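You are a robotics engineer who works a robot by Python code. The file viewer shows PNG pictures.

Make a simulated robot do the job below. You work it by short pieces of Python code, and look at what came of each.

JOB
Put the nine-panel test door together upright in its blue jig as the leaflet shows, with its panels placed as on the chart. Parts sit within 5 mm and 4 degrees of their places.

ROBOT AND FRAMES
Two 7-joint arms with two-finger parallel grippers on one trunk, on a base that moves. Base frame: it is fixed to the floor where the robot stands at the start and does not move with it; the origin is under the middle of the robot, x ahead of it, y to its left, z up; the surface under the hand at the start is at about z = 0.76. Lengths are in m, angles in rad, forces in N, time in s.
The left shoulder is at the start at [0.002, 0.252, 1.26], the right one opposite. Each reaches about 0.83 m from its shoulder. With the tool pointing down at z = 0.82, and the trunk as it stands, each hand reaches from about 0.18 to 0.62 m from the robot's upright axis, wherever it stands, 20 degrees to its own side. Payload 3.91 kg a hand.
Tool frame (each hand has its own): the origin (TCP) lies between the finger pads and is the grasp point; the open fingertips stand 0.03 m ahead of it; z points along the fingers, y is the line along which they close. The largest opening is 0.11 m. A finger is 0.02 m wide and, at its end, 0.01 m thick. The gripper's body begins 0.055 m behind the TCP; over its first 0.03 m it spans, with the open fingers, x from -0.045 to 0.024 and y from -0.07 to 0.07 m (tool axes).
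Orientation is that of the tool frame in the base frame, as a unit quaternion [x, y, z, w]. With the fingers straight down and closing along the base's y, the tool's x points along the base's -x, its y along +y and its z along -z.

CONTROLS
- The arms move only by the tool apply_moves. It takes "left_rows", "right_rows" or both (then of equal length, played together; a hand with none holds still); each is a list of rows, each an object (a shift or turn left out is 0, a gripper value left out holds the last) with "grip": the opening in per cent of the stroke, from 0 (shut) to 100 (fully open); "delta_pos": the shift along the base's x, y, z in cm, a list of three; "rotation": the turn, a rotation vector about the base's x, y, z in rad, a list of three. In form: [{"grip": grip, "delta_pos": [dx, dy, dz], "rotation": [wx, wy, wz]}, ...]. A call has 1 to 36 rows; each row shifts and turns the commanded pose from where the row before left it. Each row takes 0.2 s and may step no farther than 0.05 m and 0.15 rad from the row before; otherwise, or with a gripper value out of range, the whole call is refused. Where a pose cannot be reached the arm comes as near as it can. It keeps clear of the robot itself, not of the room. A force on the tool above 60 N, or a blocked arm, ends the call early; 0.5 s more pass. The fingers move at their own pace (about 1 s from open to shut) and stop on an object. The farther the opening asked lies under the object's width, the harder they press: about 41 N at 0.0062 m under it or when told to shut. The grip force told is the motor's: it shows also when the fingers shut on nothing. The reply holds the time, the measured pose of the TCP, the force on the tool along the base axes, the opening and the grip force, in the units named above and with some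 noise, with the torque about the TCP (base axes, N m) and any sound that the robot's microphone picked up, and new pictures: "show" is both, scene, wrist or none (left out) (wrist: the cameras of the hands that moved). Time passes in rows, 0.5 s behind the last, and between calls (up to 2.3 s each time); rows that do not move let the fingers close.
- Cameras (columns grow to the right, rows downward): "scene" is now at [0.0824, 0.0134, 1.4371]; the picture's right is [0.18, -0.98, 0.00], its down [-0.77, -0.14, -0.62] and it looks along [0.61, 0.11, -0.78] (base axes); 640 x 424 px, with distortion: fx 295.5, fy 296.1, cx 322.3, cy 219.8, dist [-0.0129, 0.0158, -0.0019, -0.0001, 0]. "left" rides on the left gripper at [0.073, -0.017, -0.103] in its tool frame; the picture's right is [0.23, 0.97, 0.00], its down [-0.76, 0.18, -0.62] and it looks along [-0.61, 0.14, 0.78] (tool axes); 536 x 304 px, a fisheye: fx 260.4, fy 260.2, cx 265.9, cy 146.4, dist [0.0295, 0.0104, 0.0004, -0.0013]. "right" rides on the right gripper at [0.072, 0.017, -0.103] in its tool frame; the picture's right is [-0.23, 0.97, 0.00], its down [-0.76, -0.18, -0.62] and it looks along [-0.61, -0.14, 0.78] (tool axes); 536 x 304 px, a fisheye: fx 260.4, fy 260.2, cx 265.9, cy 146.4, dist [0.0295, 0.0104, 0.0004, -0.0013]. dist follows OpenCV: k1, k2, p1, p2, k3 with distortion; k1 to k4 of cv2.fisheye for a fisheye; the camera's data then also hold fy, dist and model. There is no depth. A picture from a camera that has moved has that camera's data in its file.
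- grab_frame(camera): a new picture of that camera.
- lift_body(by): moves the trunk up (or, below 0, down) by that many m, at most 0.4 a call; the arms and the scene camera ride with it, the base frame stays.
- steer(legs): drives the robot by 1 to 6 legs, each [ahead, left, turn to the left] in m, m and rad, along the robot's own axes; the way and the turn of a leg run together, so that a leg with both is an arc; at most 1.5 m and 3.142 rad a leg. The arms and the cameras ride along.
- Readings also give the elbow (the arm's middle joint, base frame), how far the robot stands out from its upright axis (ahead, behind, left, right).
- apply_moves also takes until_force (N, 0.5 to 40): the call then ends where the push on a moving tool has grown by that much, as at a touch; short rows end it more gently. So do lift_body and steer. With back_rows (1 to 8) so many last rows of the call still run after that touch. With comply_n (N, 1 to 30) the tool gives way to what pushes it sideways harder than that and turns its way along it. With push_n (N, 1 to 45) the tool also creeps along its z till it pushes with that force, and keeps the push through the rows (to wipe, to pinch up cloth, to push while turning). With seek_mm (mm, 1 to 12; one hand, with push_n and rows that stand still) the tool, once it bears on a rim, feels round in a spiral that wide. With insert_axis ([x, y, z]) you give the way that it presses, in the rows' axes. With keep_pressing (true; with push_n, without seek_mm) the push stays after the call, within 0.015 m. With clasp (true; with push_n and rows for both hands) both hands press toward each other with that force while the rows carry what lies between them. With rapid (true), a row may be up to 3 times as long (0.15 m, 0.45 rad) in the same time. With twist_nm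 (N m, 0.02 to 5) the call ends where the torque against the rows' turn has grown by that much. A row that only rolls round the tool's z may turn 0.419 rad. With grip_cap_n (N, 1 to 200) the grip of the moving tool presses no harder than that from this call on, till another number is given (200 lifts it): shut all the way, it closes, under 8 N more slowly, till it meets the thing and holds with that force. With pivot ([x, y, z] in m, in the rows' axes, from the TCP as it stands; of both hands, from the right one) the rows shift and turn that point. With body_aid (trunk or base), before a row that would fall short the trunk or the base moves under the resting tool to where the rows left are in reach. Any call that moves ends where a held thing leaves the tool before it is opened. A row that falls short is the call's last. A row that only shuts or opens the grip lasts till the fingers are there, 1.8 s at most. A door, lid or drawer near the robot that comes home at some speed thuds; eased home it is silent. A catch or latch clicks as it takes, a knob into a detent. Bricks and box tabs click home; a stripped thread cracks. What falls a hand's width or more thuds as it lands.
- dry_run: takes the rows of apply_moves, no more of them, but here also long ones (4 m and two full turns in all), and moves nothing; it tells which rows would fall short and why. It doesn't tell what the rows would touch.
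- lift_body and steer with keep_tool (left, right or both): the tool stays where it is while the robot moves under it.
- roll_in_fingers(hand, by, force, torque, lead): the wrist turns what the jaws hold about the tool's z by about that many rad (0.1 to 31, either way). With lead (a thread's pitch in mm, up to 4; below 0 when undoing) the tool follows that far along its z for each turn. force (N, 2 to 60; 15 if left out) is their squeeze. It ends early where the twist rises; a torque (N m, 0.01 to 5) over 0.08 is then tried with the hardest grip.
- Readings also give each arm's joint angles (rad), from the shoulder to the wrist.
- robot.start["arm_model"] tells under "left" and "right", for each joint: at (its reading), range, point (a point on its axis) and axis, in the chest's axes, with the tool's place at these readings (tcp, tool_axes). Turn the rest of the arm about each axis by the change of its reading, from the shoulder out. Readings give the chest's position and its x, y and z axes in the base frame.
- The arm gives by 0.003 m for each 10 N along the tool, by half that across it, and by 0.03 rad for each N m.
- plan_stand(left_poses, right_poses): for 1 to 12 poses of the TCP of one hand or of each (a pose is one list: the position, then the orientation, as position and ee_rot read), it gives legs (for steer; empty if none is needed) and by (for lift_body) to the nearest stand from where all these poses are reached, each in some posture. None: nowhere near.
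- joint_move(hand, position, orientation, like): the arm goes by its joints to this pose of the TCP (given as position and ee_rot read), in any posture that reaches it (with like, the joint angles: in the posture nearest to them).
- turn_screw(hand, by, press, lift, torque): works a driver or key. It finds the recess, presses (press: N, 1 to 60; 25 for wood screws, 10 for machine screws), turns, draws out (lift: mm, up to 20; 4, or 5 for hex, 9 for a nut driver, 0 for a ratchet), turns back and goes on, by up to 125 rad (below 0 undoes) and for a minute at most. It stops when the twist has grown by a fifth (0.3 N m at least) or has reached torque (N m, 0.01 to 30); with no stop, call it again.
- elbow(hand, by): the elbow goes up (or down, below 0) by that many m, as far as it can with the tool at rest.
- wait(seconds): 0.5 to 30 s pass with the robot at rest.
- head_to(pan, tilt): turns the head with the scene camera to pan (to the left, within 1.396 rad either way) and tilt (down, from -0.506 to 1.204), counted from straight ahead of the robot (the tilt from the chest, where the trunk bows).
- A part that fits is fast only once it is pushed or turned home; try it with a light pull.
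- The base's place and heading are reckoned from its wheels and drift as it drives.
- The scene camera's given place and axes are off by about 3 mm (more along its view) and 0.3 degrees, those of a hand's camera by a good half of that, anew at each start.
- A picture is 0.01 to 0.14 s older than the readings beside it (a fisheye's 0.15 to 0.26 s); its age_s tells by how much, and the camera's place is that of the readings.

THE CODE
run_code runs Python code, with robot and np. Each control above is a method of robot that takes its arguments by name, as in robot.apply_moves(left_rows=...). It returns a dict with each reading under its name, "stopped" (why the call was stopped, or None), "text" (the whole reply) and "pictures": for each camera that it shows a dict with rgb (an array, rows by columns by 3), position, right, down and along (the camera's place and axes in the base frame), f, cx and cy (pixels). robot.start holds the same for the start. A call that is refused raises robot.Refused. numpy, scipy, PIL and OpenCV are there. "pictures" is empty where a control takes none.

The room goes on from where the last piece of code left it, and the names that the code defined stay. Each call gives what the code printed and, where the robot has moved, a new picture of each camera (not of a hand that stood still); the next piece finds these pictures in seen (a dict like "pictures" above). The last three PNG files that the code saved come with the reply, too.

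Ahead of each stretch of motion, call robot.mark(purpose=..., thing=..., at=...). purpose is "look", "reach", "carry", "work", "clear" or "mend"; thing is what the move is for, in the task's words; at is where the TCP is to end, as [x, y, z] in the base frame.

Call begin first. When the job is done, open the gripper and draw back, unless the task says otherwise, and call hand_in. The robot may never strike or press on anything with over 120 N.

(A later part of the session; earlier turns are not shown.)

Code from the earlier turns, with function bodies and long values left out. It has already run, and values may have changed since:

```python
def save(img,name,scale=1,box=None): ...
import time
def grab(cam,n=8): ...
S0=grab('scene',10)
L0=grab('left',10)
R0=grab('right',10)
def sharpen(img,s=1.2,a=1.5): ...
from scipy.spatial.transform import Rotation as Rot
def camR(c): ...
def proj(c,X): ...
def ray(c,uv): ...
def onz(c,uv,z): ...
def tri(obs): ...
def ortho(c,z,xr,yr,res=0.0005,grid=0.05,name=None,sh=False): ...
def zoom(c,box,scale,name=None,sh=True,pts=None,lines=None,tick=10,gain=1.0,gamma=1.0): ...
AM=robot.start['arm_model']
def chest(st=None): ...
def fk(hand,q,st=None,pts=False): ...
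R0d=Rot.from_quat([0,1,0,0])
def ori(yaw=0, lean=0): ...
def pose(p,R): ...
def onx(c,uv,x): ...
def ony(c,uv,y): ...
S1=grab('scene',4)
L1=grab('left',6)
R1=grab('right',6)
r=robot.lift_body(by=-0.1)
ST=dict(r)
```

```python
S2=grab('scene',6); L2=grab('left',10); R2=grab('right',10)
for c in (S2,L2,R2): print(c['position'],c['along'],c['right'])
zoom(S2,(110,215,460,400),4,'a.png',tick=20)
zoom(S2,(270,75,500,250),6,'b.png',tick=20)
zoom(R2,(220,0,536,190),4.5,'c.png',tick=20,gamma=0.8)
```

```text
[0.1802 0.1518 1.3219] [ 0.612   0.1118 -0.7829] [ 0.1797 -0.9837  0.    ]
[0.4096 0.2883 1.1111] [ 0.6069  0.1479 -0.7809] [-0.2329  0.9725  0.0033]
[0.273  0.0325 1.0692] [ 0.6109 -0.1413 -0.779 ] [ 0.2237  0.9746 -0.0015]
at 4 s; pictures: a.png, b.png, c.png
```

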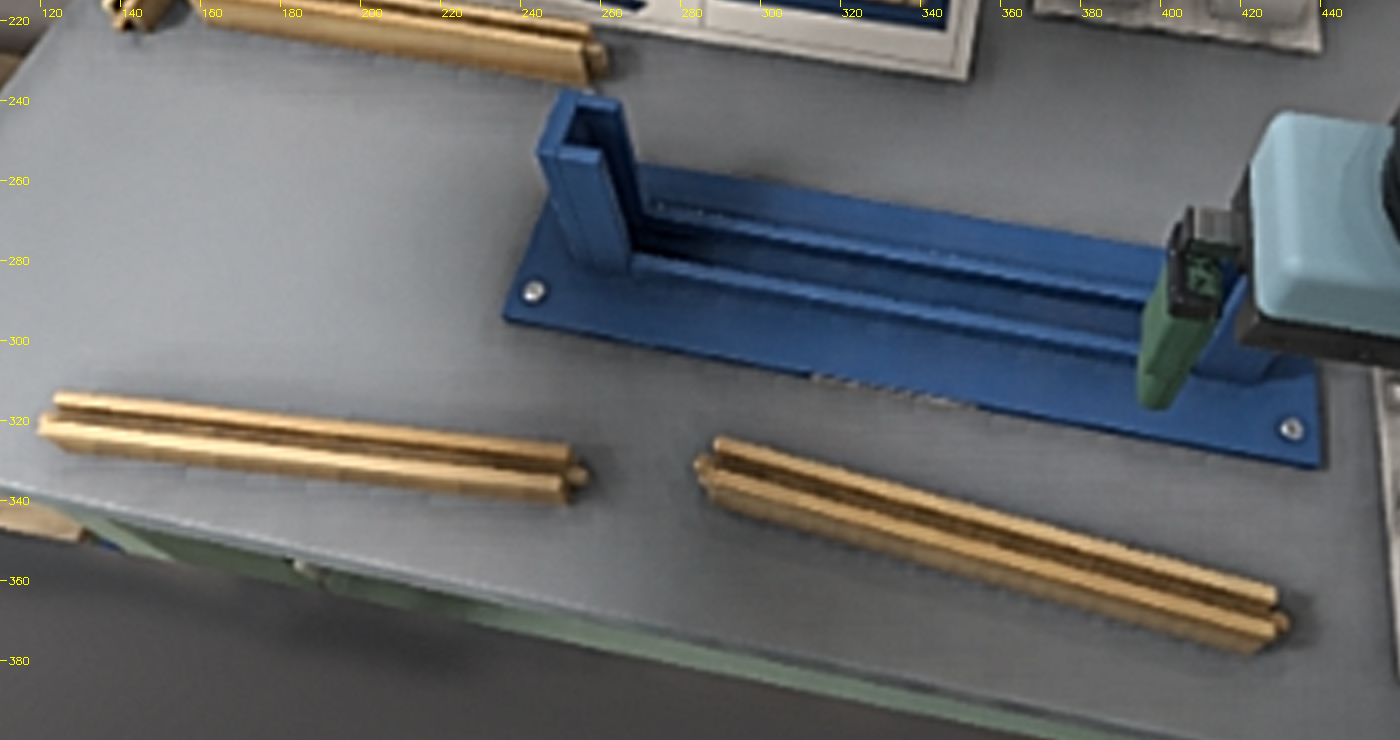

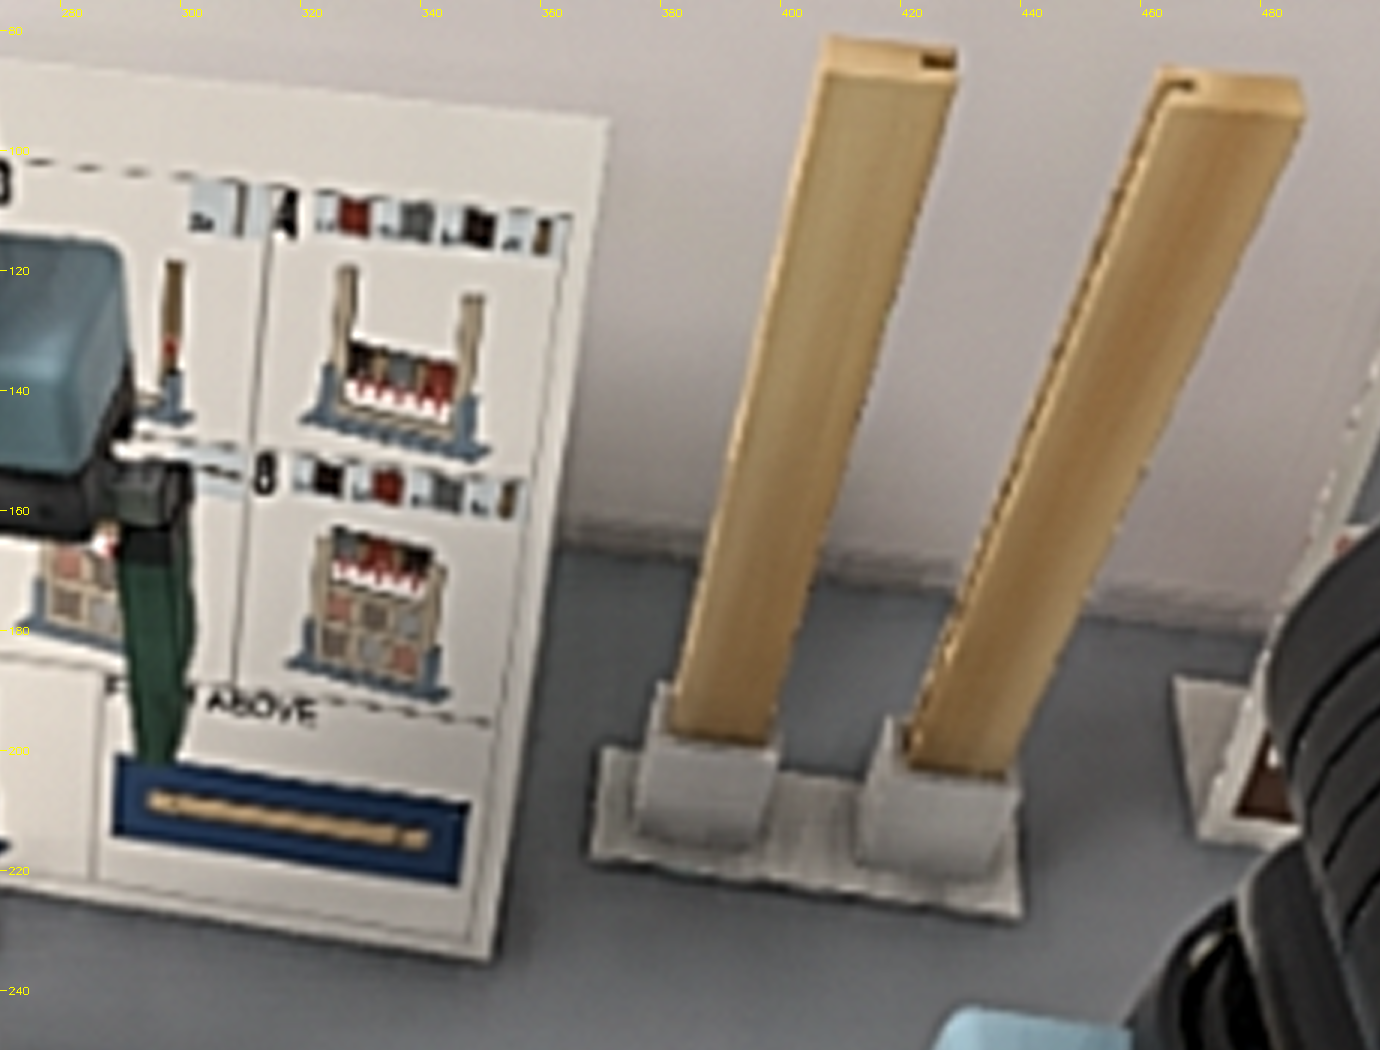

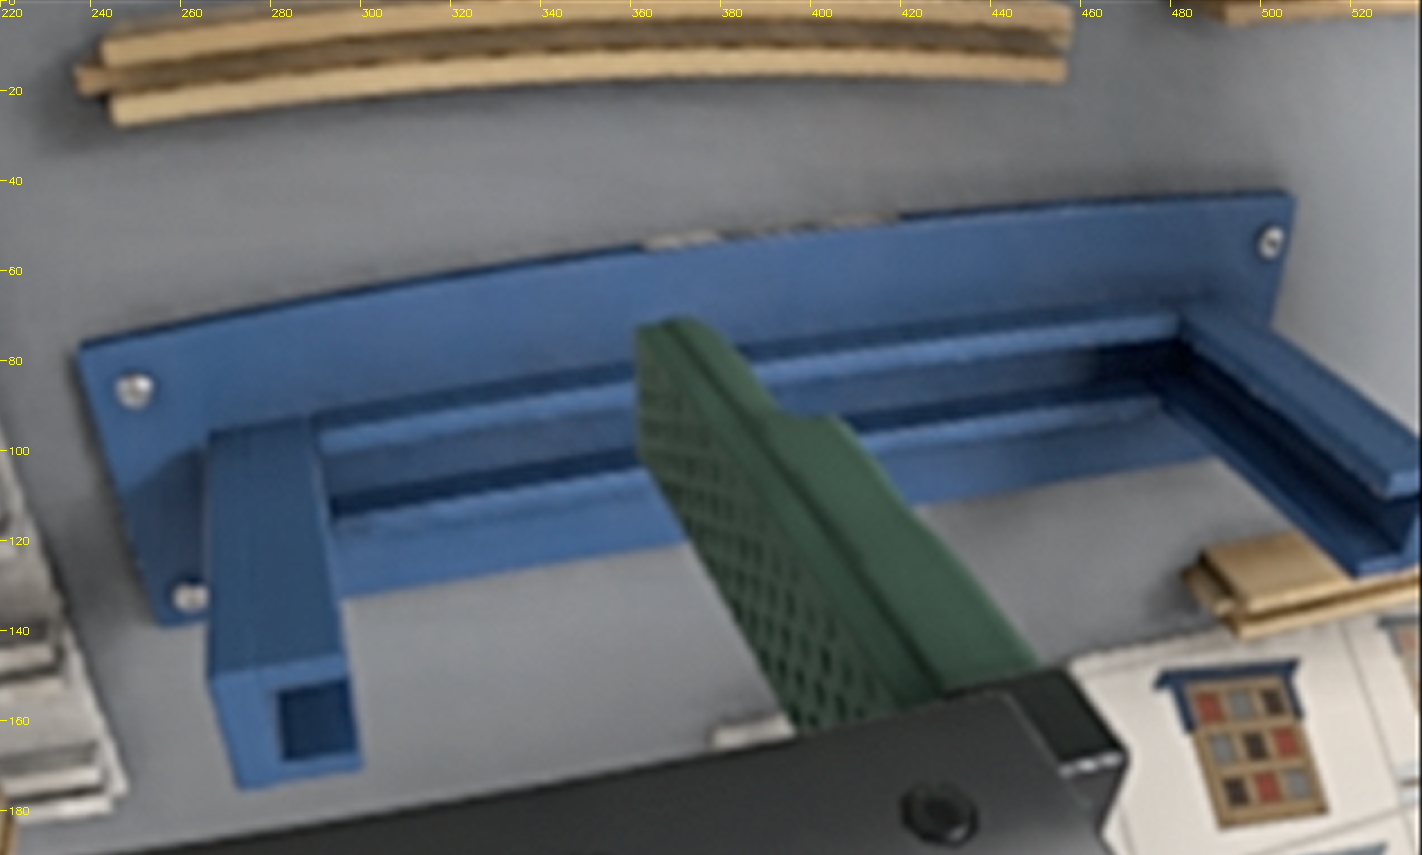

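```python
src = r'''
import numpy as np, cv2
from PIL import Image
from scipy.spatial.transform import Rotation as Rot
from scipy.optimize import least_squares
from scipy.ndimage import map_coordinates, gaussian_filter
PV={}; PS={}; P0={}
def par(n,v,s,force=False):
    if n not in PV or force: PV[n]=float(v); P0[n]=float(v); PS[n]=float(s)
def rz(a): 
    c,s=np.cos(a),np.sin(a); return np.array([[c,-s,0],[s,c,0],[0,0,1.]])
def rvm(v): return cv2.Rodrigues(np.asarray(v,float))[0]
VIEWS={}
for cam,sp,sr in (('scene',0.003,0.005),('left',0.0018,0.003),('right',0.0018,0.003)):
    for i in range(3): par(f'{cam}_t{i}',0,sp*(1.5 if i==2 else 1)); par(f'{cam}_r{i}',0,sr)
def addview(name,c,cam,stand=None,sp=0.0003,sr=0.001,width=None):
    c=dict(c); c['cam']=cam; c['stand']=stand; c['name']=name; c['width']=width
    f=c.get('rgbf',c['rgb']).astype(np.float32)
    c['g']=np.stack([gaussian_filter(np.sqrt(f[...,k]+4.0)*16,0.6) for k in range(3)],0)
    c['R0']=camR(c); c['p0']=np.asarray(c['position'],float); c['masks']=[]
    for i in range(3): par(f'v{name}_t{i}',0,sp,True); par(f'v{name}_r{i}',0,sr,True)
    if stand:
        for k,s in (('x',0.004),('y',0.004),('h',0.006)): par(f'{stand}_{k}',0,s)
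    VIEWS[name]=c; return c
def cv_(name,p=None):
    p=p or PV; c=VIEWS[name]; cam=c['cam']
    t=np.array([p[f'{cam}_t{i}']+p[f'v{name}_t{i}'] for i in range(3)])
    r=np.array([p[f'{cam}_r{i}']+p[f'v{name}_r{i}'] for i in range(3)])
    Rw=c['R0'].T@rvm(r); pos=c['p0']+c['R0'].T@t
    if c['stand']:
        s=c['stand']; Z=rz(p[s+'_h']); Rw=Z@Rw; pos=Z@pos+np.array([p[s+'_x'],p[s+'_y'],0])
    d=dict(c); d['position']=pos; d['right'],d['down'],d['along']=Rw[:,0],Rw[:,1],Rw[:,2]; return d
OBJ={}   # name -> f(p) -> (R,t,[(lo,hi),...])
def cast(objs,o,dirs):
    n=len(dirs); best=np.full(n,np.inf); nor=np.zeros((n,3)); oid=np.full(n,-1)
    for k,(R,t,bs) in enumerate(objs):
        ol=(o-t)@R; dl=dirs@R; dl=np.where(np.abs(dl)<1e-12,1e-12,dl)
        for lo,hi in bs:
            t1=(np.asarray(lo)-ol)/dl; t2=(np.asarray(hi)-ol)/dl
            tn=np.minimum(t1,t2); tf=np.maximum(t1,t2).min(1); ax=tn.argmax(1); tn=tn.max(1)
            h=(tn<=tf)&(tn>0)&(tn<best-1e-7)
            if h.any():
                best[h]=tn[h]; a=ax[h]; nor[h]=-(R.T[a])*np.sign(dl[h,a])[:,None]; oid[h]=k
    return best,nor,oid
EDG=[(ax,a,b) for ax in range(3) for a in (0,1) for b in (0,1)]
def samples(vn,names,occ=(),step=3.0,sep=2.5,p=None):
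    p=p or PV; c=cv_(vn,p); o=c['position']; H,W=c['rgb'].shape[:2]
    objs=[OBJ[n](p) for n in list(names)+list(occ)]
    out=[]
    for k,n in enumerate(names):
        R,t,bs=objs[k]
        for bi,(lo,hi) in enumerate(bs):
            lo=np.asarray(lo,float);hi=np.asarray(hi,float)
            for ax,a,b in EDG:
                f0=np.zeros(3); f0[(ax+1)%3]=a; f0[(ax+2)%3]=b; f1=f0.copy(); f1[ax]=1
                A=R@(lo+f0*(hi-lo))+t; B=R@(lo+f1*(hi-lo))+t
                uv=proj(c,A+np.linspace(0,1,9)[:,None]*(B-A)); L=np.linalg.norm(np.diff(uv,axis=0),axis=1).sum()
                m=int(min(L/step,150))
                if m<1: continue
                s=(np.arange(m)+.5)/m; F=f0+s[:,None]*(f1-f0); X=A+s[:,None]*(B-A)
                u=proj(c,X); d=proj(c,X+1e-4*(B-A)/np.linalg.norm(B-A))-u; d/=np.linalg.norm(d,axis=1)[:,None]+1e-12
                ok=(u[:,0]>4)&(u[:,0]<W-5)&(u[:,1]>4)&(u[:,1]<H-5)&((X-o)@c['along']>0.01)
                for j in np.where(ok)[0]: out.append((k,bi,*F[j],*u[j],-d[j,1],d[j,0],np.linalg.norm(X[j]-o)))
    if not out: return np.zeros((0,11))
    S=np.array(out); u=S[:,5:7]; nn=S[:,7:9]; dist=S[:,9]
    def hit(s):
        v=ray(c,u+s*nn); b,no,oi=cast(objs,o,v); b=np.where(np.isinf(b),9,b); return b,no,oi,(no*(o+v*b[:,None])).sum(1)
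    a=hit(0.1);b=hit(-0.1);a2=hit(sep);b2=hit(-sep)
    same=lambda x,y:((x[1]*y[1]).sum(1)>0.99)&(np.abs(x[3]-y[3])<0.0007)&(x[2]==y[2])|((x[2]<0)&(y[2]<0))
    vis=np.minimum(a[0],b[0])>dist-0.003
    real=~same(a,b)&((a[2]==S[:,0])|(b[2]==S[:,0]))
    iso=same(a,a2)&same(b,b2)
    ok=vis&real
    M=np.zeros((H,W),np.uint8)
    for poly in c['masks']: cv2.fillPoly(M,[np.array(poly,np.int32)],1)
    ok&=M[np.round(u[:,1]).astype(int),np.round(u[:,0]).astype(int)]==0
    S=np.c_[S,iso][ok]
    _,ix=np.unique(np.round(S[:,5:7]*2),axis=0,return_index=True)
    return S[np.sort(ix)]
def measure(vn,S,rng=2.5,thr=3.0):
    g=VIEWS[vn]['g']; u=S[:,5:7]; nn=S[:,7:9]; tt=np.c_[nn[:,1],-nn[:,0]]
    s=np.arange(-rng-0.75,rng+0.751,0.25); prof=0
    for w in (-1,0,1):
        q=u[:,None,:]+s[None,:,None]*nn[:,None,:]+w*tt[:,None,:]
        prof=prof+np.stack([map_coordinates(g[k],[q[...,1],q[...,0]],order=3,prefilter=True) for k in range(3)],-1)/3
    gr=np.linalg.norm(prof[:,4:]-prof[:,:-4],axis=2)/np.sqrt(3); sc=s[2:-2]
    pk=(gr[:,1:-1]>=gr[:,:-2])&(gr[:,1:-1]>gr[:,2:])
    score=gr[:,1:-1]*pk*np.exp(-0.5*(sc[1:-1]/(rng*0.7))**2)
    j=score.argmax(1)+1; i=np.arange(len(S))
    den=gr[i,j-1]-2*gr[i,j]+gr[i,j+1]
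    off=sc[j]+0.25*0.5*(gr[i,j-1]-gr[i,j+1])/np.where(np.abs(den)<1e-9,-1,den)
    ok=(score.max(1)>0)&(gr[i,j]>thr)
    return off,gr[i,j],ok
def pts3(names,S,p):
    X=np.zeros((len(S),3))
    for k,n in enumerate(names):
        m=S[:,0]==k
        if not m.any(): continue
        R,t,bs=OBJ[n](p); B=np.array(bs,float); bi=S[m,1].astype(int)
        X[m]=(B[bi,0]+S[m,2:5]*(B[bi,1]-B[bi,0]))@R.T+t
    return X
def fit(jobs,free,rngs=(3,2,1.5),sig=0.9,sep=2.5,thr=3.0,verbose=True,points=()):
    # jobs: list of (view, names, occluders)
    free=[f for f in dict.fromkeys(free)]
    sg=np.array([PS[f] for f in free]); x0=np.array([P0[f] for f in free])
    for rng in rngs:
        D=[]
        for vn,names,occ in jobs:
            S=samples(vn,names,occ,sep=sep); S=S[S[:,10]>0] if len(S) else S
            if not len(S): continue
            off,mag,ok=measure(vn,S,rng,thr); S=S[ok]
            if not len(S): continue
            D.append((vn,names,S,S[:,5:7]+off[ok,None]*S[:,7:9],np.minimum(1,mag[ok]/10)**0.7))
        def rv(d,p):
            vn,names,S,m,w=d
            return ((proj(cv_(vn,p),pts3(names,S,p))-m)*S[:,7:9]).sum(1)
        def allr(p,only=None):
            return [rv(d,p) if (only is None or d[0]==only) else None for d in D]
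        for it in range(4):
            r0=allr(PV); r=np.concatenate(r0); J=np.zeros((len(r),len(free))); ix=np.cumsum([0]+[len(a) for a in r0])
            for k,f in enumerate(free):
                p=dict(PV); p[f]+=sg[k]*1e-3
                only=f[1:].rsplit('_',1)[0] if (f[0]=='v' and f[1:].rsplit('_',1)[0] in VIEWS) else None
                for a,rr in enumerate(allr(p,only)):
                    if rr is not None: J[ix[a]:ix[a+1],k]=(rr-r0[a])/1e-3
            w=np.concatenate([d[4] for d in D]); cs=0.25*rng+0.05
            w=w/np.sqrt(1+(r/cs)**2)/sig
            z=(np.array([PV[f] for f in free])-x0)/sg
            Hs=(J*w[:,None]).T@(J*w[:,None])+np.eye(len(free))
            dz=-np.linalg.solve(Hs,(J*w[:,None]).T@(r*w)+z)
            for k,f in enumerate(free): PV[f]+=dz[k]*sg[k]
    sd=np.sqrt(np.diag(np.linalg.inv(Hs)))*sg
    if verbose:
        print(' '.join(f'{d[0]}:{len(d[2])}/{np.median(np.abs(rv(d,PV))):.2f}' for d in D))
        print('; '.join(f'{f}={PV[f]*1000:.1f}({s*1000:.1f})' for f,s in zip(free,sd) if not (f[0]=='v' and f[1:].rsplit('_',1)[0] in VIEWS)))
    return dict(zip(free,sd))
def vfree(*vs): return [f'v{v}_{k}{i}' for v in vs for k in 'tr' for i in range(3)]
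def cfree(*cs): return [f'{v}_{k}{i}' for v in cs for k in 'tr' for i in range(3)]
def over(vn,names,box,scale,name=None,occ=(),gamma=0.8,step=2.0,tick=20,gain=1.0):
    c=cv_(vn); im=zoom(c,box,scale,None,gamma=gamma,tick=tick,gain=gain)
    S=samples(vn,names,occ,step=step)
    for s in S:
        cv2.circle(im,(int((s[5]-box[0])*scale*16),int((s[6]-box[1])*scale*16)),18,(0,255,0) if s[10] else (255,0,255),-1,cv2.LINE_AA,4)
    if name: Image.fromarray(im).save(name)
    return im
'''
exec(src)
par('zt',0.76,0.01)
for n,v,s in [('jx',0.447,.005),('jy',0.171,.005),('jh',0,.02),('jpl',0.2,.004),('jpw',0.05,.003),('jpt',0.006,.003),('jg',0.0115,.002),('jw',0.0175,.002),('jlip',0.012,.004),('jH',0.108,.006),('jin',0.161,.004),('jout',0.171,.004),('jtip',0.139,.004)]: par(n,v,s)
def jig(p):
    pt=p['jpt']; g=p['jg']; w=p['jw']; H=pt+p['jH']; bs=[((-p['jpw'],-p['jpl'],0),(p['jpw'],p['jpl'],pt))]
    for a,b in ((-w,-g),(g,w)):
        bs.append(((a,-p['jtip'],pt),(b,p['jtip'],pt+p['jlip'])))
        bs.append(((a,p['jtip'],pt),(b,p['jin'],H))); bs.append(((a,-p['jin'],pt),(b,-p['jtip'],H)))
    bs.append(((-w,p['jin'],pt),(w,p['jout'],H))); bs.append(((-w,-p['jout'],pt),(w,-p['jin'],H)))
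    return rz(p['jh']),np.array([p['jx'],p['jy'],p['zt']]),bs
OBJ['jig']=jig
GM={'right':[[(70,304),(78,250),(92,200),(200,187),(330,168),(455,145),(474,170),(482,212),(530,304)]],
    'left':[[(15,304),(65,210),(54,185),(80,143),(200,168),(330,186),(432,198),(452,250),(465,304)]]}
FM={'right':[[(105,205),(135,143),(160,108),(180,107),(191,132),(167,203)]],'left':[[(90,150),(125,93),(160,69),(179,70),(178,105),(143,167)]]}
FM['right'].append([(357,67),(380,66),(410,88),(455,150),(395,167),(357,103)])
FM['left'].append([(343,135),(353,110),(372,110),(398,143),(427,206),(367,203)])
for n,c,cam,stn in [('S0',S0,'scene','st0'),('L0',L0,'left','st0'),('R0',R0,'right','st0'),('S1',S1,'scene',None),('L1',L1,'left',None),('R1',R1,'right',None),('S2',S2,'scene',None),('L2',L2,'left',None),('R2',R2,'right',None)]:
    v=addview(n,c,cam,stn)
    if cam!='scene': v['masks']=GM[cam]+FM[cam]
VIEWS['S2']['masks']=[[(392,320),(393,290),(405,262),(420,240),(640,130),(640,380),(460,372),(455,312),(418,303),(405,320)]]
im=[over('S1',['jig'],(240,190,480,330),3),over('R1',['jig'],(250,0,536,150),3),over('L1',['jig'],(30,0,330,80),3)]
def stack(ims,name,h=False):
    if h:
        H=max(i.shape[0] for i in ims); out=np.hstack([np.pad(i,((0,H-i.shape[0]),(0,4),(0,0))) for i in ims])
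    else:
        W=max(i.shape[1] for i in ims); out=np.vstack([np.pad(i,((0,4),(0,W-i.shape[1]),(0,0))) for i in ims])
    Image.fromarray(out).save(name); return out
stack(im,'a.png')
over('R2',['jig'],(220,20,536,190),4.5,'b.png');
```

```text
at 4 s; pictures: a.png, b.png
```

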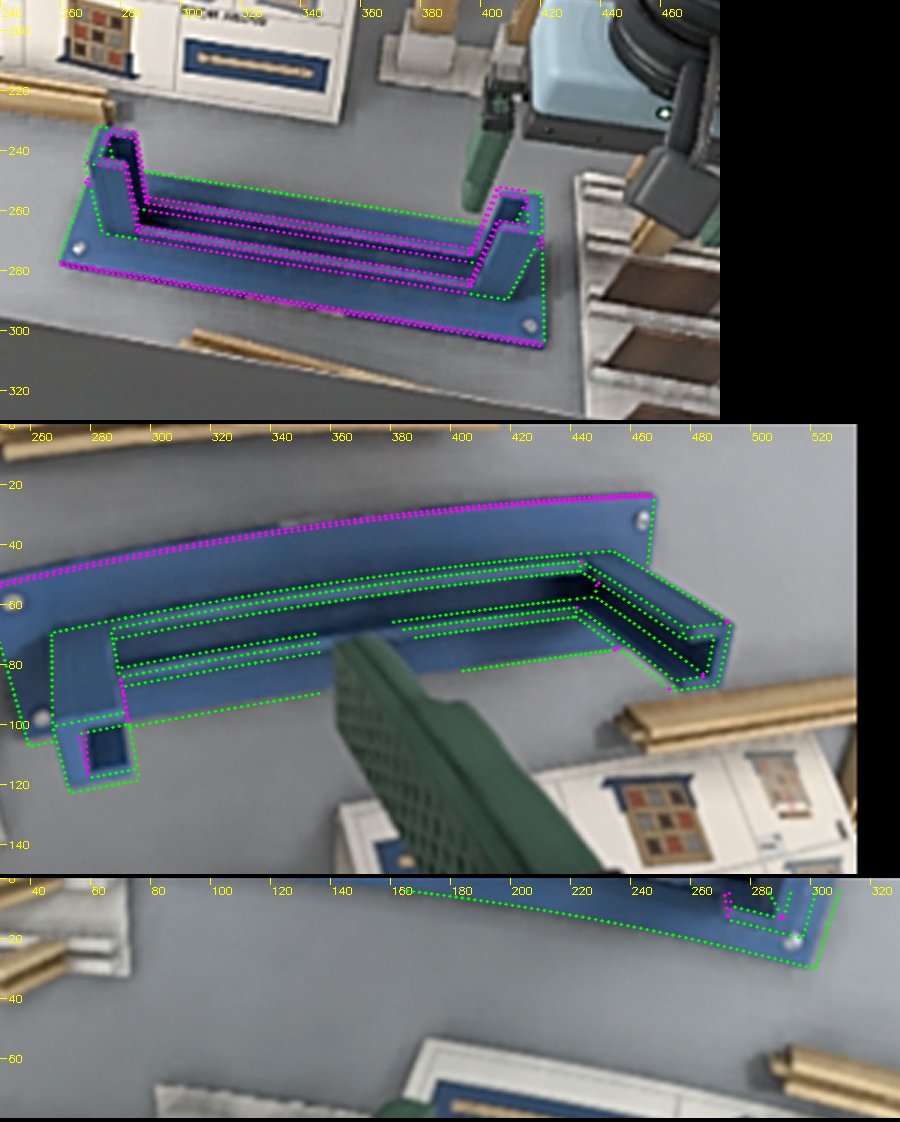

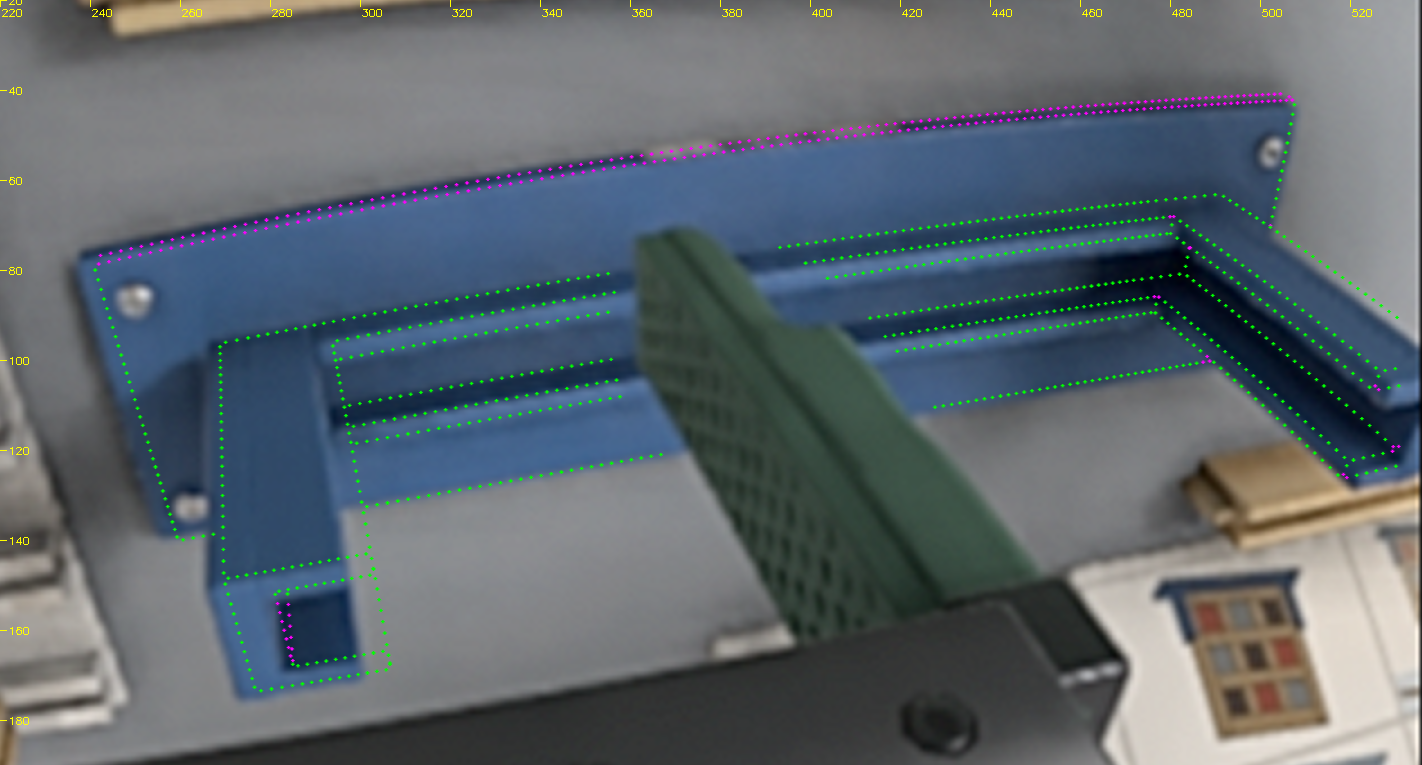

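```python
for v in VIEWS:
    for i in range(3): PS[f'v{v}_t{i}']=0.0006; PS[f'v{v}_r{i}']=0.002
PV['jtip']=P0['jtip']=0.141
JP=['zt','jx','jy','jh','jpl','jpw','jpt','jg','jw','jlip','jH','jin','jout','jtip']
AV=['S0','L0','R0','S1','L1','R1','S2','L2','R2']
STF=['st0_x','st0_y','st0_h']
fit([(v,['jig'],()) for v in AV],JP+cfree('scene','left','right')+vfree(*AV)+STF,rngs=(5,4,3,2,1.5))
for n,v,s in [('rL',0.123,.003),('rT',0.011,.001),('rH',0.032,.004),('rg',0.0037,.001),('rgd',0.009,.003),('rtl',0.008,.002),('rtt',0.003,.001)]: par(n,v,s)
def rail_boxes(p):
    L=p['rL'];T=p['rT'];H=p['rH'];g=p['rg'];d=p['rgd'];tl=p['rtl'];tt=p['rtt']
    return [((-T,-L,0),(-g,L,H)),((g,-L,0),(T,L,H)),((-g,-L,d),(g,L,H-d)),((-tt,L,d),(tt,L+tl,H-d)),((-tt,-L-tl,d),(tt,-L,H-d))]
def mk_rail(n):
    OBJ[n]=lambda p:(rz(p[n+'_h']),np.array([p[n+'_x'],p[n+'_y'],p['zt']]),rail_boxes(p))
c=cv_('S2')
pts={'rD':[(123.5,313.5),(120.5,320),(252.5,326.5),(251,335.5)],'rC':[(289,324.5),(286.5,333.5),(429,362.5),(428,373)]}
for n,uv in pts.items():
    X=onz(c,uv,PV['zt']+0.032); m=X.mean(0); d=X[:2].mean(0)-X[2:].mean(0); print(n,m,np.linalg.norm(d))
    par(n+'_x',m[0],.005);par(n+'_y',m[1],.005);par(n+'_h',np.arctan2(-d[0],d[1]),.03); mk_rail(n)
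for n,x,y,h in [('rA',0.556,0.497,0),('rB',0.649,0.654,-np.pi/2+0.045)]:
    par(n+'_x',x,.008);par(n+'_y',y,.008);par(n+'_h',h,.03); mk_rail(n)
for n,v,s in [('sW',0.018,.002),('sT',0.011,.001),('sg',0.0037,.001),('sgd',0.01,.003),('sL',0.315,.008)]: par(n,v,s)
def stile_boxes(p,sgn):
    W=p['sW'];T=p['sT'];g=p['sg'];d=p['sgd'];L=p['sL']
    bs=[((-T,-W,0),(T,W-d,L)),((-T,W-d,0),(-g,W,L)),((g,W-d,0),(T,W,L))]
    if sgn<0: bs=[((a[0],-b[1],a[2]),(b[0],-a[1],b[2])) for a,b in bs]
    return bs
def mk_stile(n,sgn):
    OBJ[n]=lambda p:(rvm([p[n+'_a'],p[n+'_b'],0])@rz(p[n+'_h']),np.array([p[n+'_x'],p[n+'_y'],p['zt']+0.006]),stile_boxes(p,sgn))
for n,y,sgn in (('stL',0.084,-1),('stR',-0.006,1)):
    par(n+'_x',0.673,.005);par(n+'_y',y,.005);par(n+'_h',0,.02);par(n+'_a',0,.01);par(n+'_b',0,.01); mk_stile(n,sgn)
for n,v,s in [('hx',0.673,.005),('hy',0.039,.005),('hh',0,.02),('hpw',0.03,.003),('hpl',0.085,.003),('hsx',0.018,.003),('hsy',0.025,.003),('hsH',0.06,.006),('hd',0.045,.002)]: par(n,v,s)
def holder(p):
    bs=[((-p['hpw'],-p['hpl'],0),(p['hpw'],p['hpl'],0.006))]
    for s in (-1,1): bs.append(((-p['hsx'],s*p['hd']-p['hsy'],0.006),(p['hsx'],s*p['hd']+p['hsy'],p['hsH'])))
    return rz(p['hh']),np.array([p['hx'],p['hy'],p['zt']]),bs
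OBJ['holder']=holder
ALL=['jig','rA','rB','rC','rD','stL','stR','holder']
over('S2',ALL,(100,70,500,400),3.2,'a.png');
stack([over('L2',ALL,(0,0,536,304),2.5),over('R2',ALL,(0,0,536,200),2.5)],'b.png');
```

```text
S0:104/0.12 L0:134/0.24 R0:120/0.20 S1:96/0.11 L1:67/0.21 R1:206/0.21 S2:98/0.12 L2:155/0.19 R2:253/0.22
zt=764.4(3.8); jx=444.5(1.6); jy=167.6(1.3); jh=-9.0(2.3); jpl=198.9(1.1); jpw=49.8(0.4); jpt=6.4(2.9); jg=10.3(0.1); jw=16.9(0.2); jlip=12.0(4.0); jH=109.4(0.9); jin=158.1(0.8); jout=168.9(0.8); jtip=140.3(0.8); scene_t0=0.4(2.0); scene_t1=-0.6(1.9); scene_t2=-0.2(2.4); scene_r0=1.1(2.8); scene_r1=2.5(2.9); scene_r2=0.5(2.4); left_t0=0.0(1.4); left_t1=-0.4(1.4); left_t2=-0.9(1.9); left_r0=2.0(2.2); left_r1=0.6(2.3); left_r2=2.1(2.1); right_t0=0.8(1.4); right_t1=0.2(1.3); right_t2=1.3(1.8); right_r0=-1.9(2.1); right_r1=-0.2(2.3); right_r2=-2.5(2.0); st0_x=-0.2(1.0); st0_y=-0.4(1.4); st0_h=1.1(2.1)
rD [0.3165 0.4222 0.7964] 0.23937733286829752
rC [0.3302 0.1207 0.7964] 0.24265264619282492
at 4 s; pictures: a.png, b.png
```

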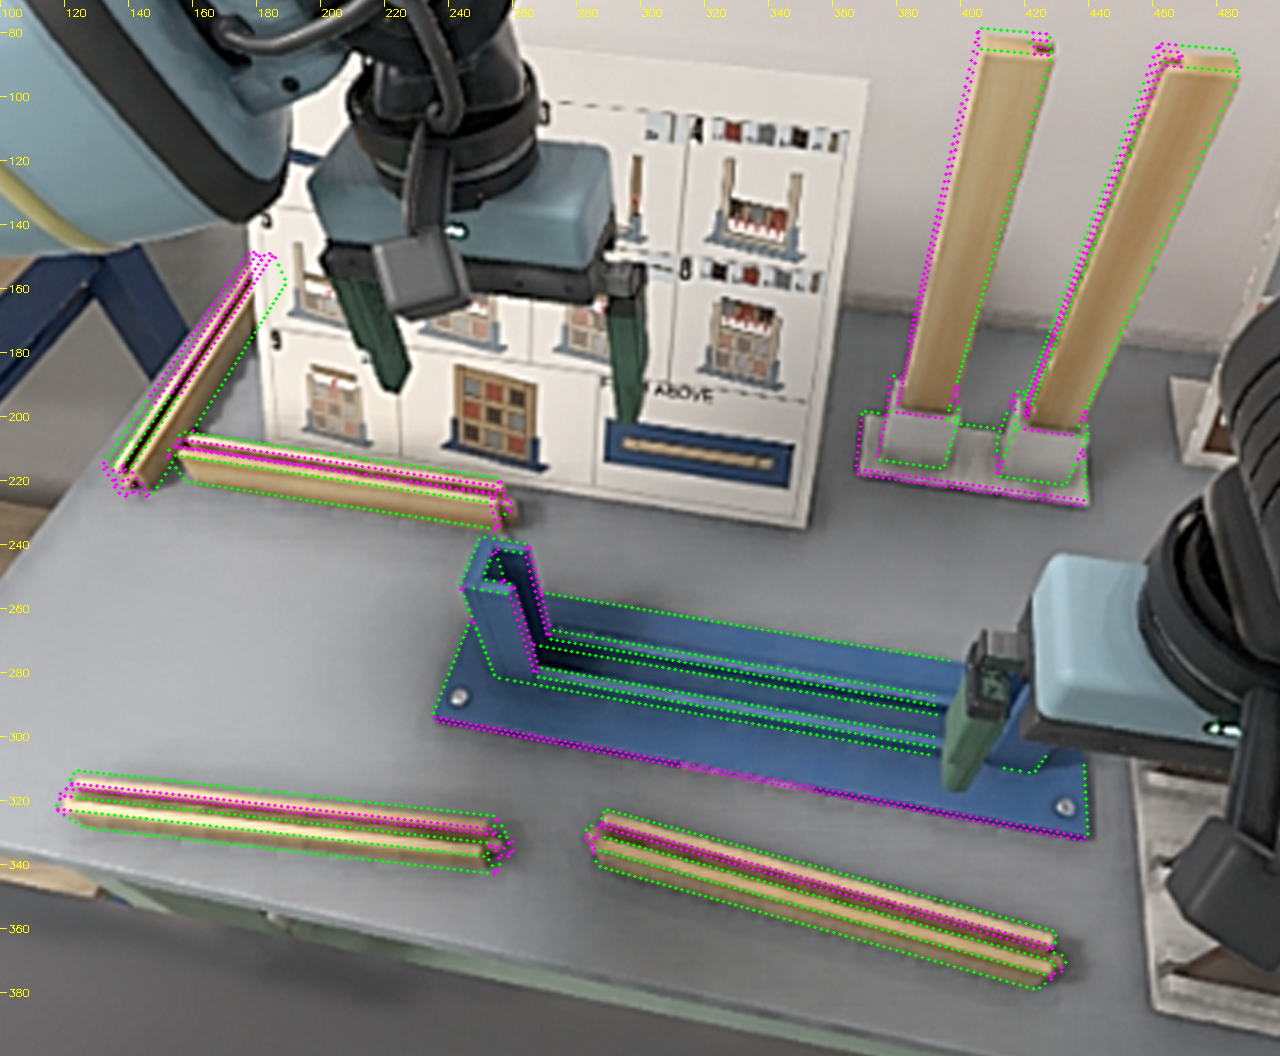

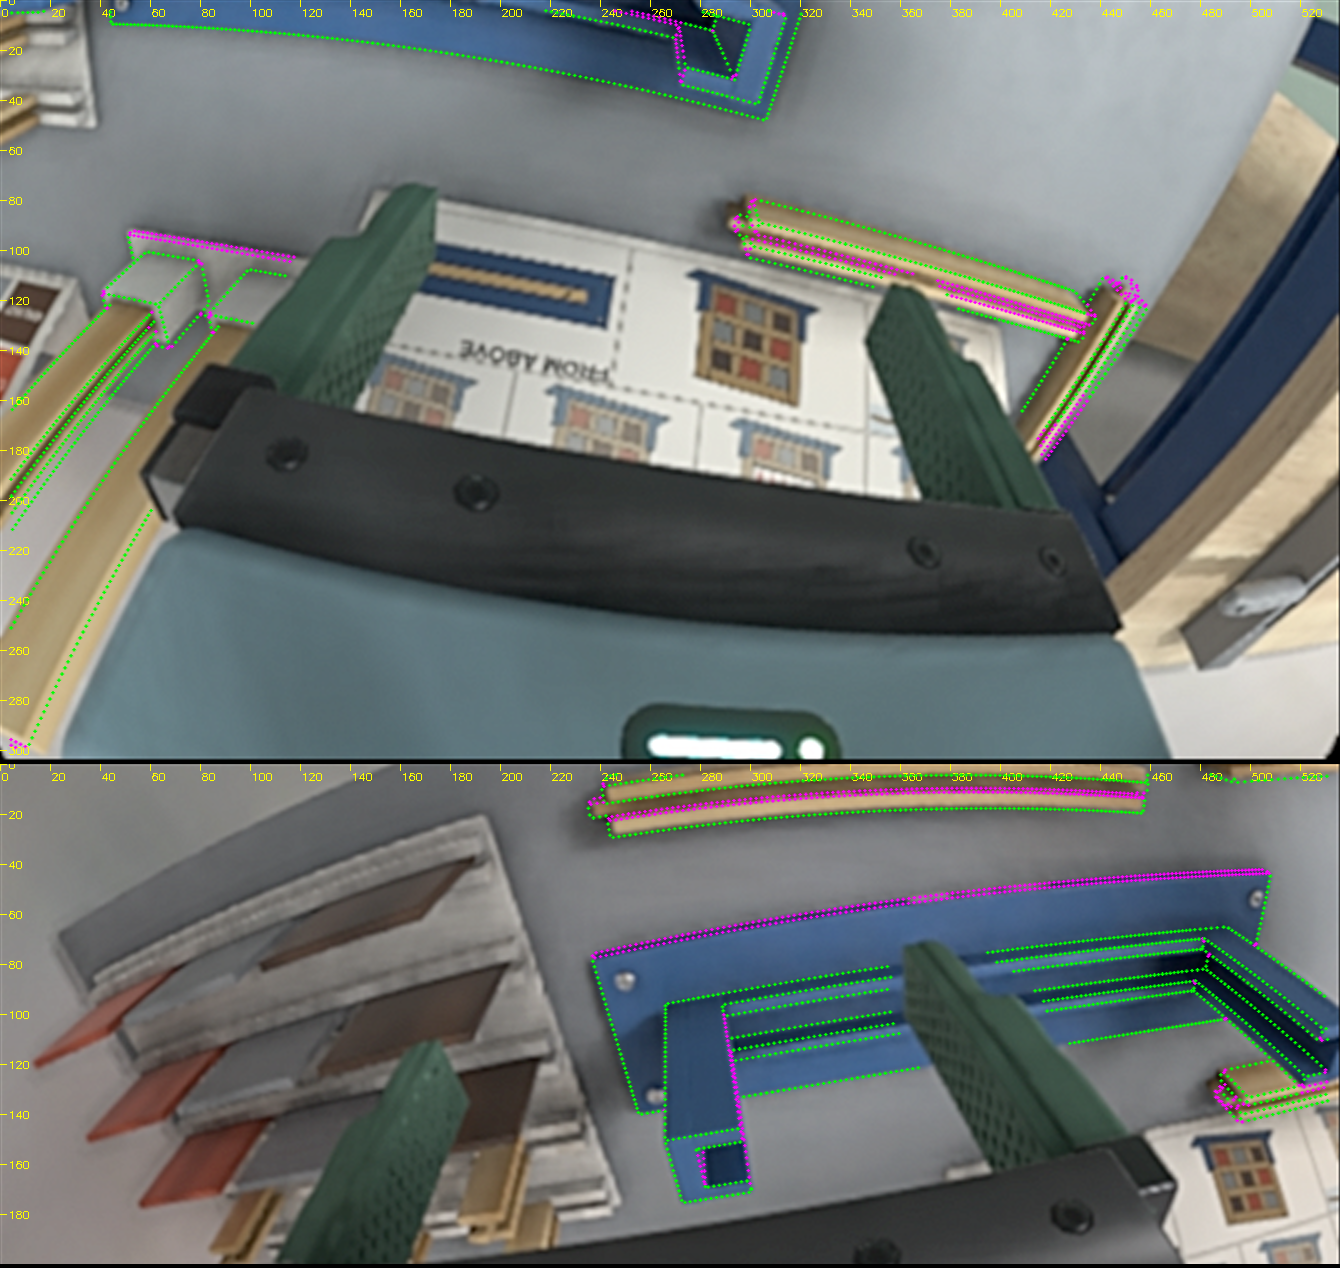

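```python
def used(vn,names,box,scale,name=None,occ=(),rng=1.5,thr=3.0,sep=2.5,gamma=0.8):
    c=cv_(vn); im=zoom(c,box,scale,None,gamma=gamma,tick=20)
    S=samples(vn,names,occ,sep=sep); S=S[S[:,10]>0]; off,mag,ok=measure(vn,S,rng,thr)
    for s,o,k in zip(S,off,ok):
        a=s[5:7]; b=a+o*s[7:9]; f=lambda u:(int((u[0]-box[0])*scale*16),int((u[1]-box[1])*scale*16))
        cv2.circle(im,f(a),18,(0,255,0) if k else (255,0,0),-1,cv2.LINE_AA,4)
        if k: cv2.line(im,f(a),f(b),(255,255,0),1,cv2.LINE_AA,4)
    if name: Image.fromarray(im).save(name)
    return S,off,mag,ok
S,off,mag,ok=used('R2',['jig'],(220,20,536,190),4,'a.png')
print(len(S),ok.sum(),[(b,int((S[:,1]==b).sum()),int(ok[S[:,1]==b].sum())) for b in range(9)])
```

```text
549 513 [(0, 79, 79), (1, 153, 147), (2, 41, 41), (3, 17, 16), (4, 130, 119), (5, 64, 54), (6, 11, 11), (7, 20, 13), (8, 34, 33)]
at 4 s; pictures: a.png
```

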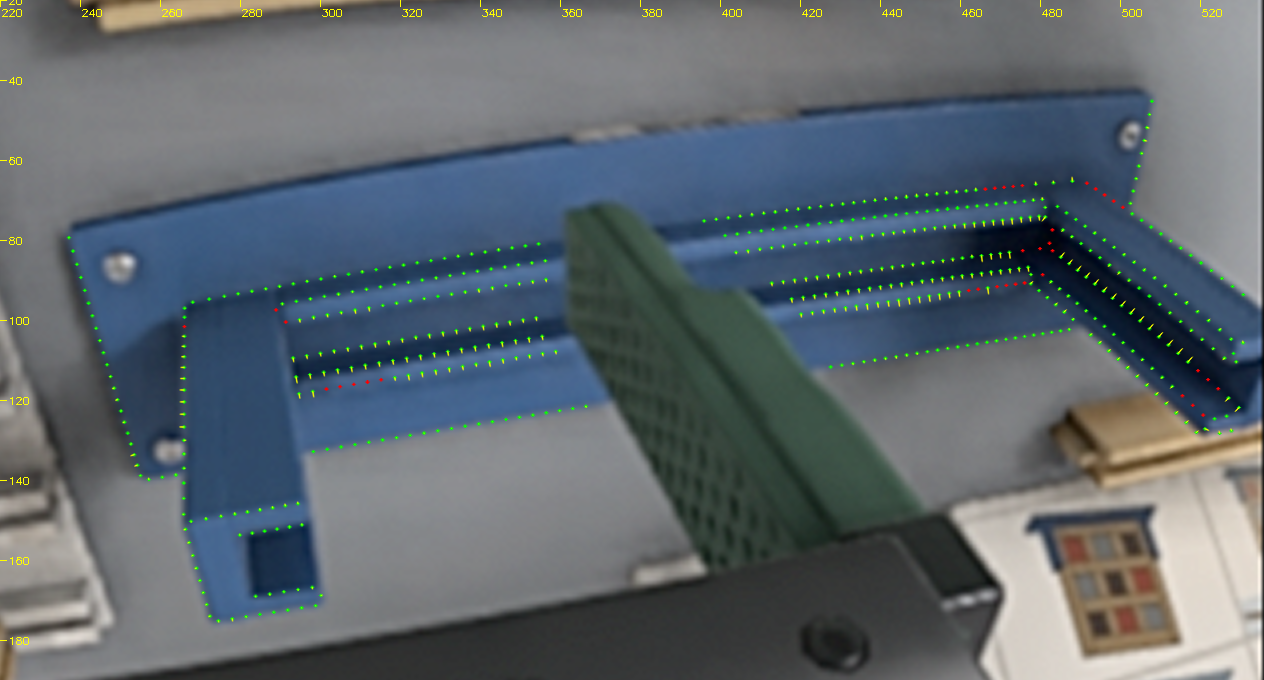

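```python
t=time.time()
fit([(v,['jig'],()) for v in AV],JP+cfree('scene','left','right')+vfree(*AV)+STF,rngs=(2,1.5))
print(time.time()-t)
S=samples('R2',['jig'],(),sep=2.5); print(len(S),S[:,10].sum())
```

```text
S0:139/0.12 L0:164/0.25 R0:348/0.14 S1:186/0.13 L1:68/0.23 R1:484/0.17 S2:346/0.14 L2:170/0.19 R2:514/0.17
zt=765.1(3.8); jx=444.6(1.6); jy=167.6(1.3); jh=-9.0(2.3); jpl=198.7(1.0); jpw=49.5(0.3); jpt=6.5(2.9); jg=10.5(0.1); jw=17.6(0.1); jlip=13.0(0.3); jH=108.9(0.8); jin=158.1(0.8); jout=168.8(0.8); jtip=140.2(0.8); scene_t0=0.5(2.0); scene_t1=-0.3(1.9); scene_t2=-0.7(2.4); scene_r0=1.7(2.7); scene_r1=2.5(2.8); scene_r2=0.6(2.2); left_t0=-0.1(1.4); left_t1=-0.2(1.4); left_t2=-0.1(2.0); left_r0=3.0(2.0); left_r1=1.2(2.3); left_r2=2.1(2.1); right_t0=0.8(1.4); right_t1=0.1(1.3); right_t2=0.6(1.8); right_r0=-2.5(2.1); right_r1=-0.3(2.2); right_r2=-2.4(1.9); st0_x=0.1(0.9); st0_y=-0.3(1.4); st0_h=1.5(1.8)
6.7976233959198
777 551.0
at 4 s; pictures: none, as the robot has not moved
```

```python
PS['zt']=0.004
X,e=tri([(cv_('S2'),(371.5,95)),(cv_('S0'),(310,113))]); print('leaf top right?',X,e)
print(onz(cv_('S2'),[(352,235),(182,212)],0.762), ony(cv_('S2'),[(371.5,95)],0.155), ony(cv_('S0'),[(158.5,100.5)],0.58))
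for n,v,s in [('lx',0.584,.005),('ly',0.366,.005),('lh',0,.02),('lW',0.212,.005),('lH',0.32,.02),('la',0.3,.1)]: par(n,v,s)
OBJ['leaf']=lambda p:(rz(p['lh'])@rvm([0,p['la'],0]),np.array([p['lx'],p['ly'],p['zt']]),[((0,-p['lW'],0),(0.0005,p['lW'],p['lH']))])
PV['rT']=P0['rT']=0.010; PV['sT']=P0['sT']=0.010
PV['rA_y']=P0['rA_y']=0.492; PV['rB_x']=P0['rB_x']=0.655
c=cv_('R0')
print('panel top R0/S0:')
print(tri([(cv_('R0'),(317,85.5)),(cv_('S0'),(386,266))]),tri([(cv_('R0'),(261.5,96.5)),(cv_('S0'),(420.7,271.5))]))
print(tri([(cv_('R0'),(311.5,48.5)),(cv_('S0'),(384.5,287.7))]),tri([(cv_('R0'),(252.5,60.5)),(cv_('S0'),(421.5,293.8))]))
print(tri([(cv_('R0'),(145.5,122)),(cv_('S0'),(509.5,285.3))]),tri([(cv_('R0'),(129,92.5)),(cv_('S0'),(515.3,309.5))]))
print('muntin top',tri([(cv_('R0'),(235,134)),(cv_('S0'),(443.5,254))]), tri([(cv_('R0'),(300,151)),(cv_('L0'),(85,39))]))
print('rack',onz(cv_('R0'),[(323,128.5),(304,0),(127,36),(141,72),(153,98)],0.775))
zoom(cv_('S1'),(420,200,640,380),5.5,'a.png',tick=20)
zoom(cv_('R1'),(20,0,260,200),5.5,'b.png',tick=20,gamma=0.8);
```

```text
leaf top right? [0.7155 0.1546 1.0369] [array([-0.2, -0.8]), array([0.2, 0.6])]
[[0.5881 0.154  0.762 ]
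 [0.5819 0.577  0.762 ]] [[0.8958 0.155  0.9387]] [[0.7427 0.58   1.0118]]
panel top R0/S0:
(array([ 0.4358, -0.072 ,  0.8517]), [array([0.2, 0.4]), array([0.1, 0.3])]) (array([ 0.4361, -0.149 ,  0.8514]), [array([0.1, 0.1]), array([0. , 0.1])])
(array([ 0.3835, -0.0717,  0.8491]), [array([0.3, 0.3]), array([0.1, 0.2])]) (array([ 0.3812, -0.1481,  0.8542]), [array([-0.3, -0.2]), array([-0.2, -0.2])])
(array([ 0.439 , -0.3413,  0.8433]), [array([-0.3,  0.8]), array([-0.5,  0.5])]) (array([ 0.3806, -0.3376,  0.8502]), [array([-0.4,  0.6]), array([-0.5,  0.3])])
muntin top (array([ 0.4882, -0.2017,  0.8547]), [array([0.5, 0.9]), array([0.2, 0.6])]) (array([ 0.5456, -0.1114,  0.8472]), [array([ 0.3, -0.9]), array([-0.6,  0.7])])
rack [[ 0.5643 -0.0635  0.775 ]
 [ 0.3315 -0.063   0.775 ]
 [ 0.3089 -0.3446  0.775 ]
 [ 0.3757 -0.3485  0.775 ]
 [ 0.4287 -0.3493  0.775 ]]
at 4 s; pictures: a.png, b.png
```

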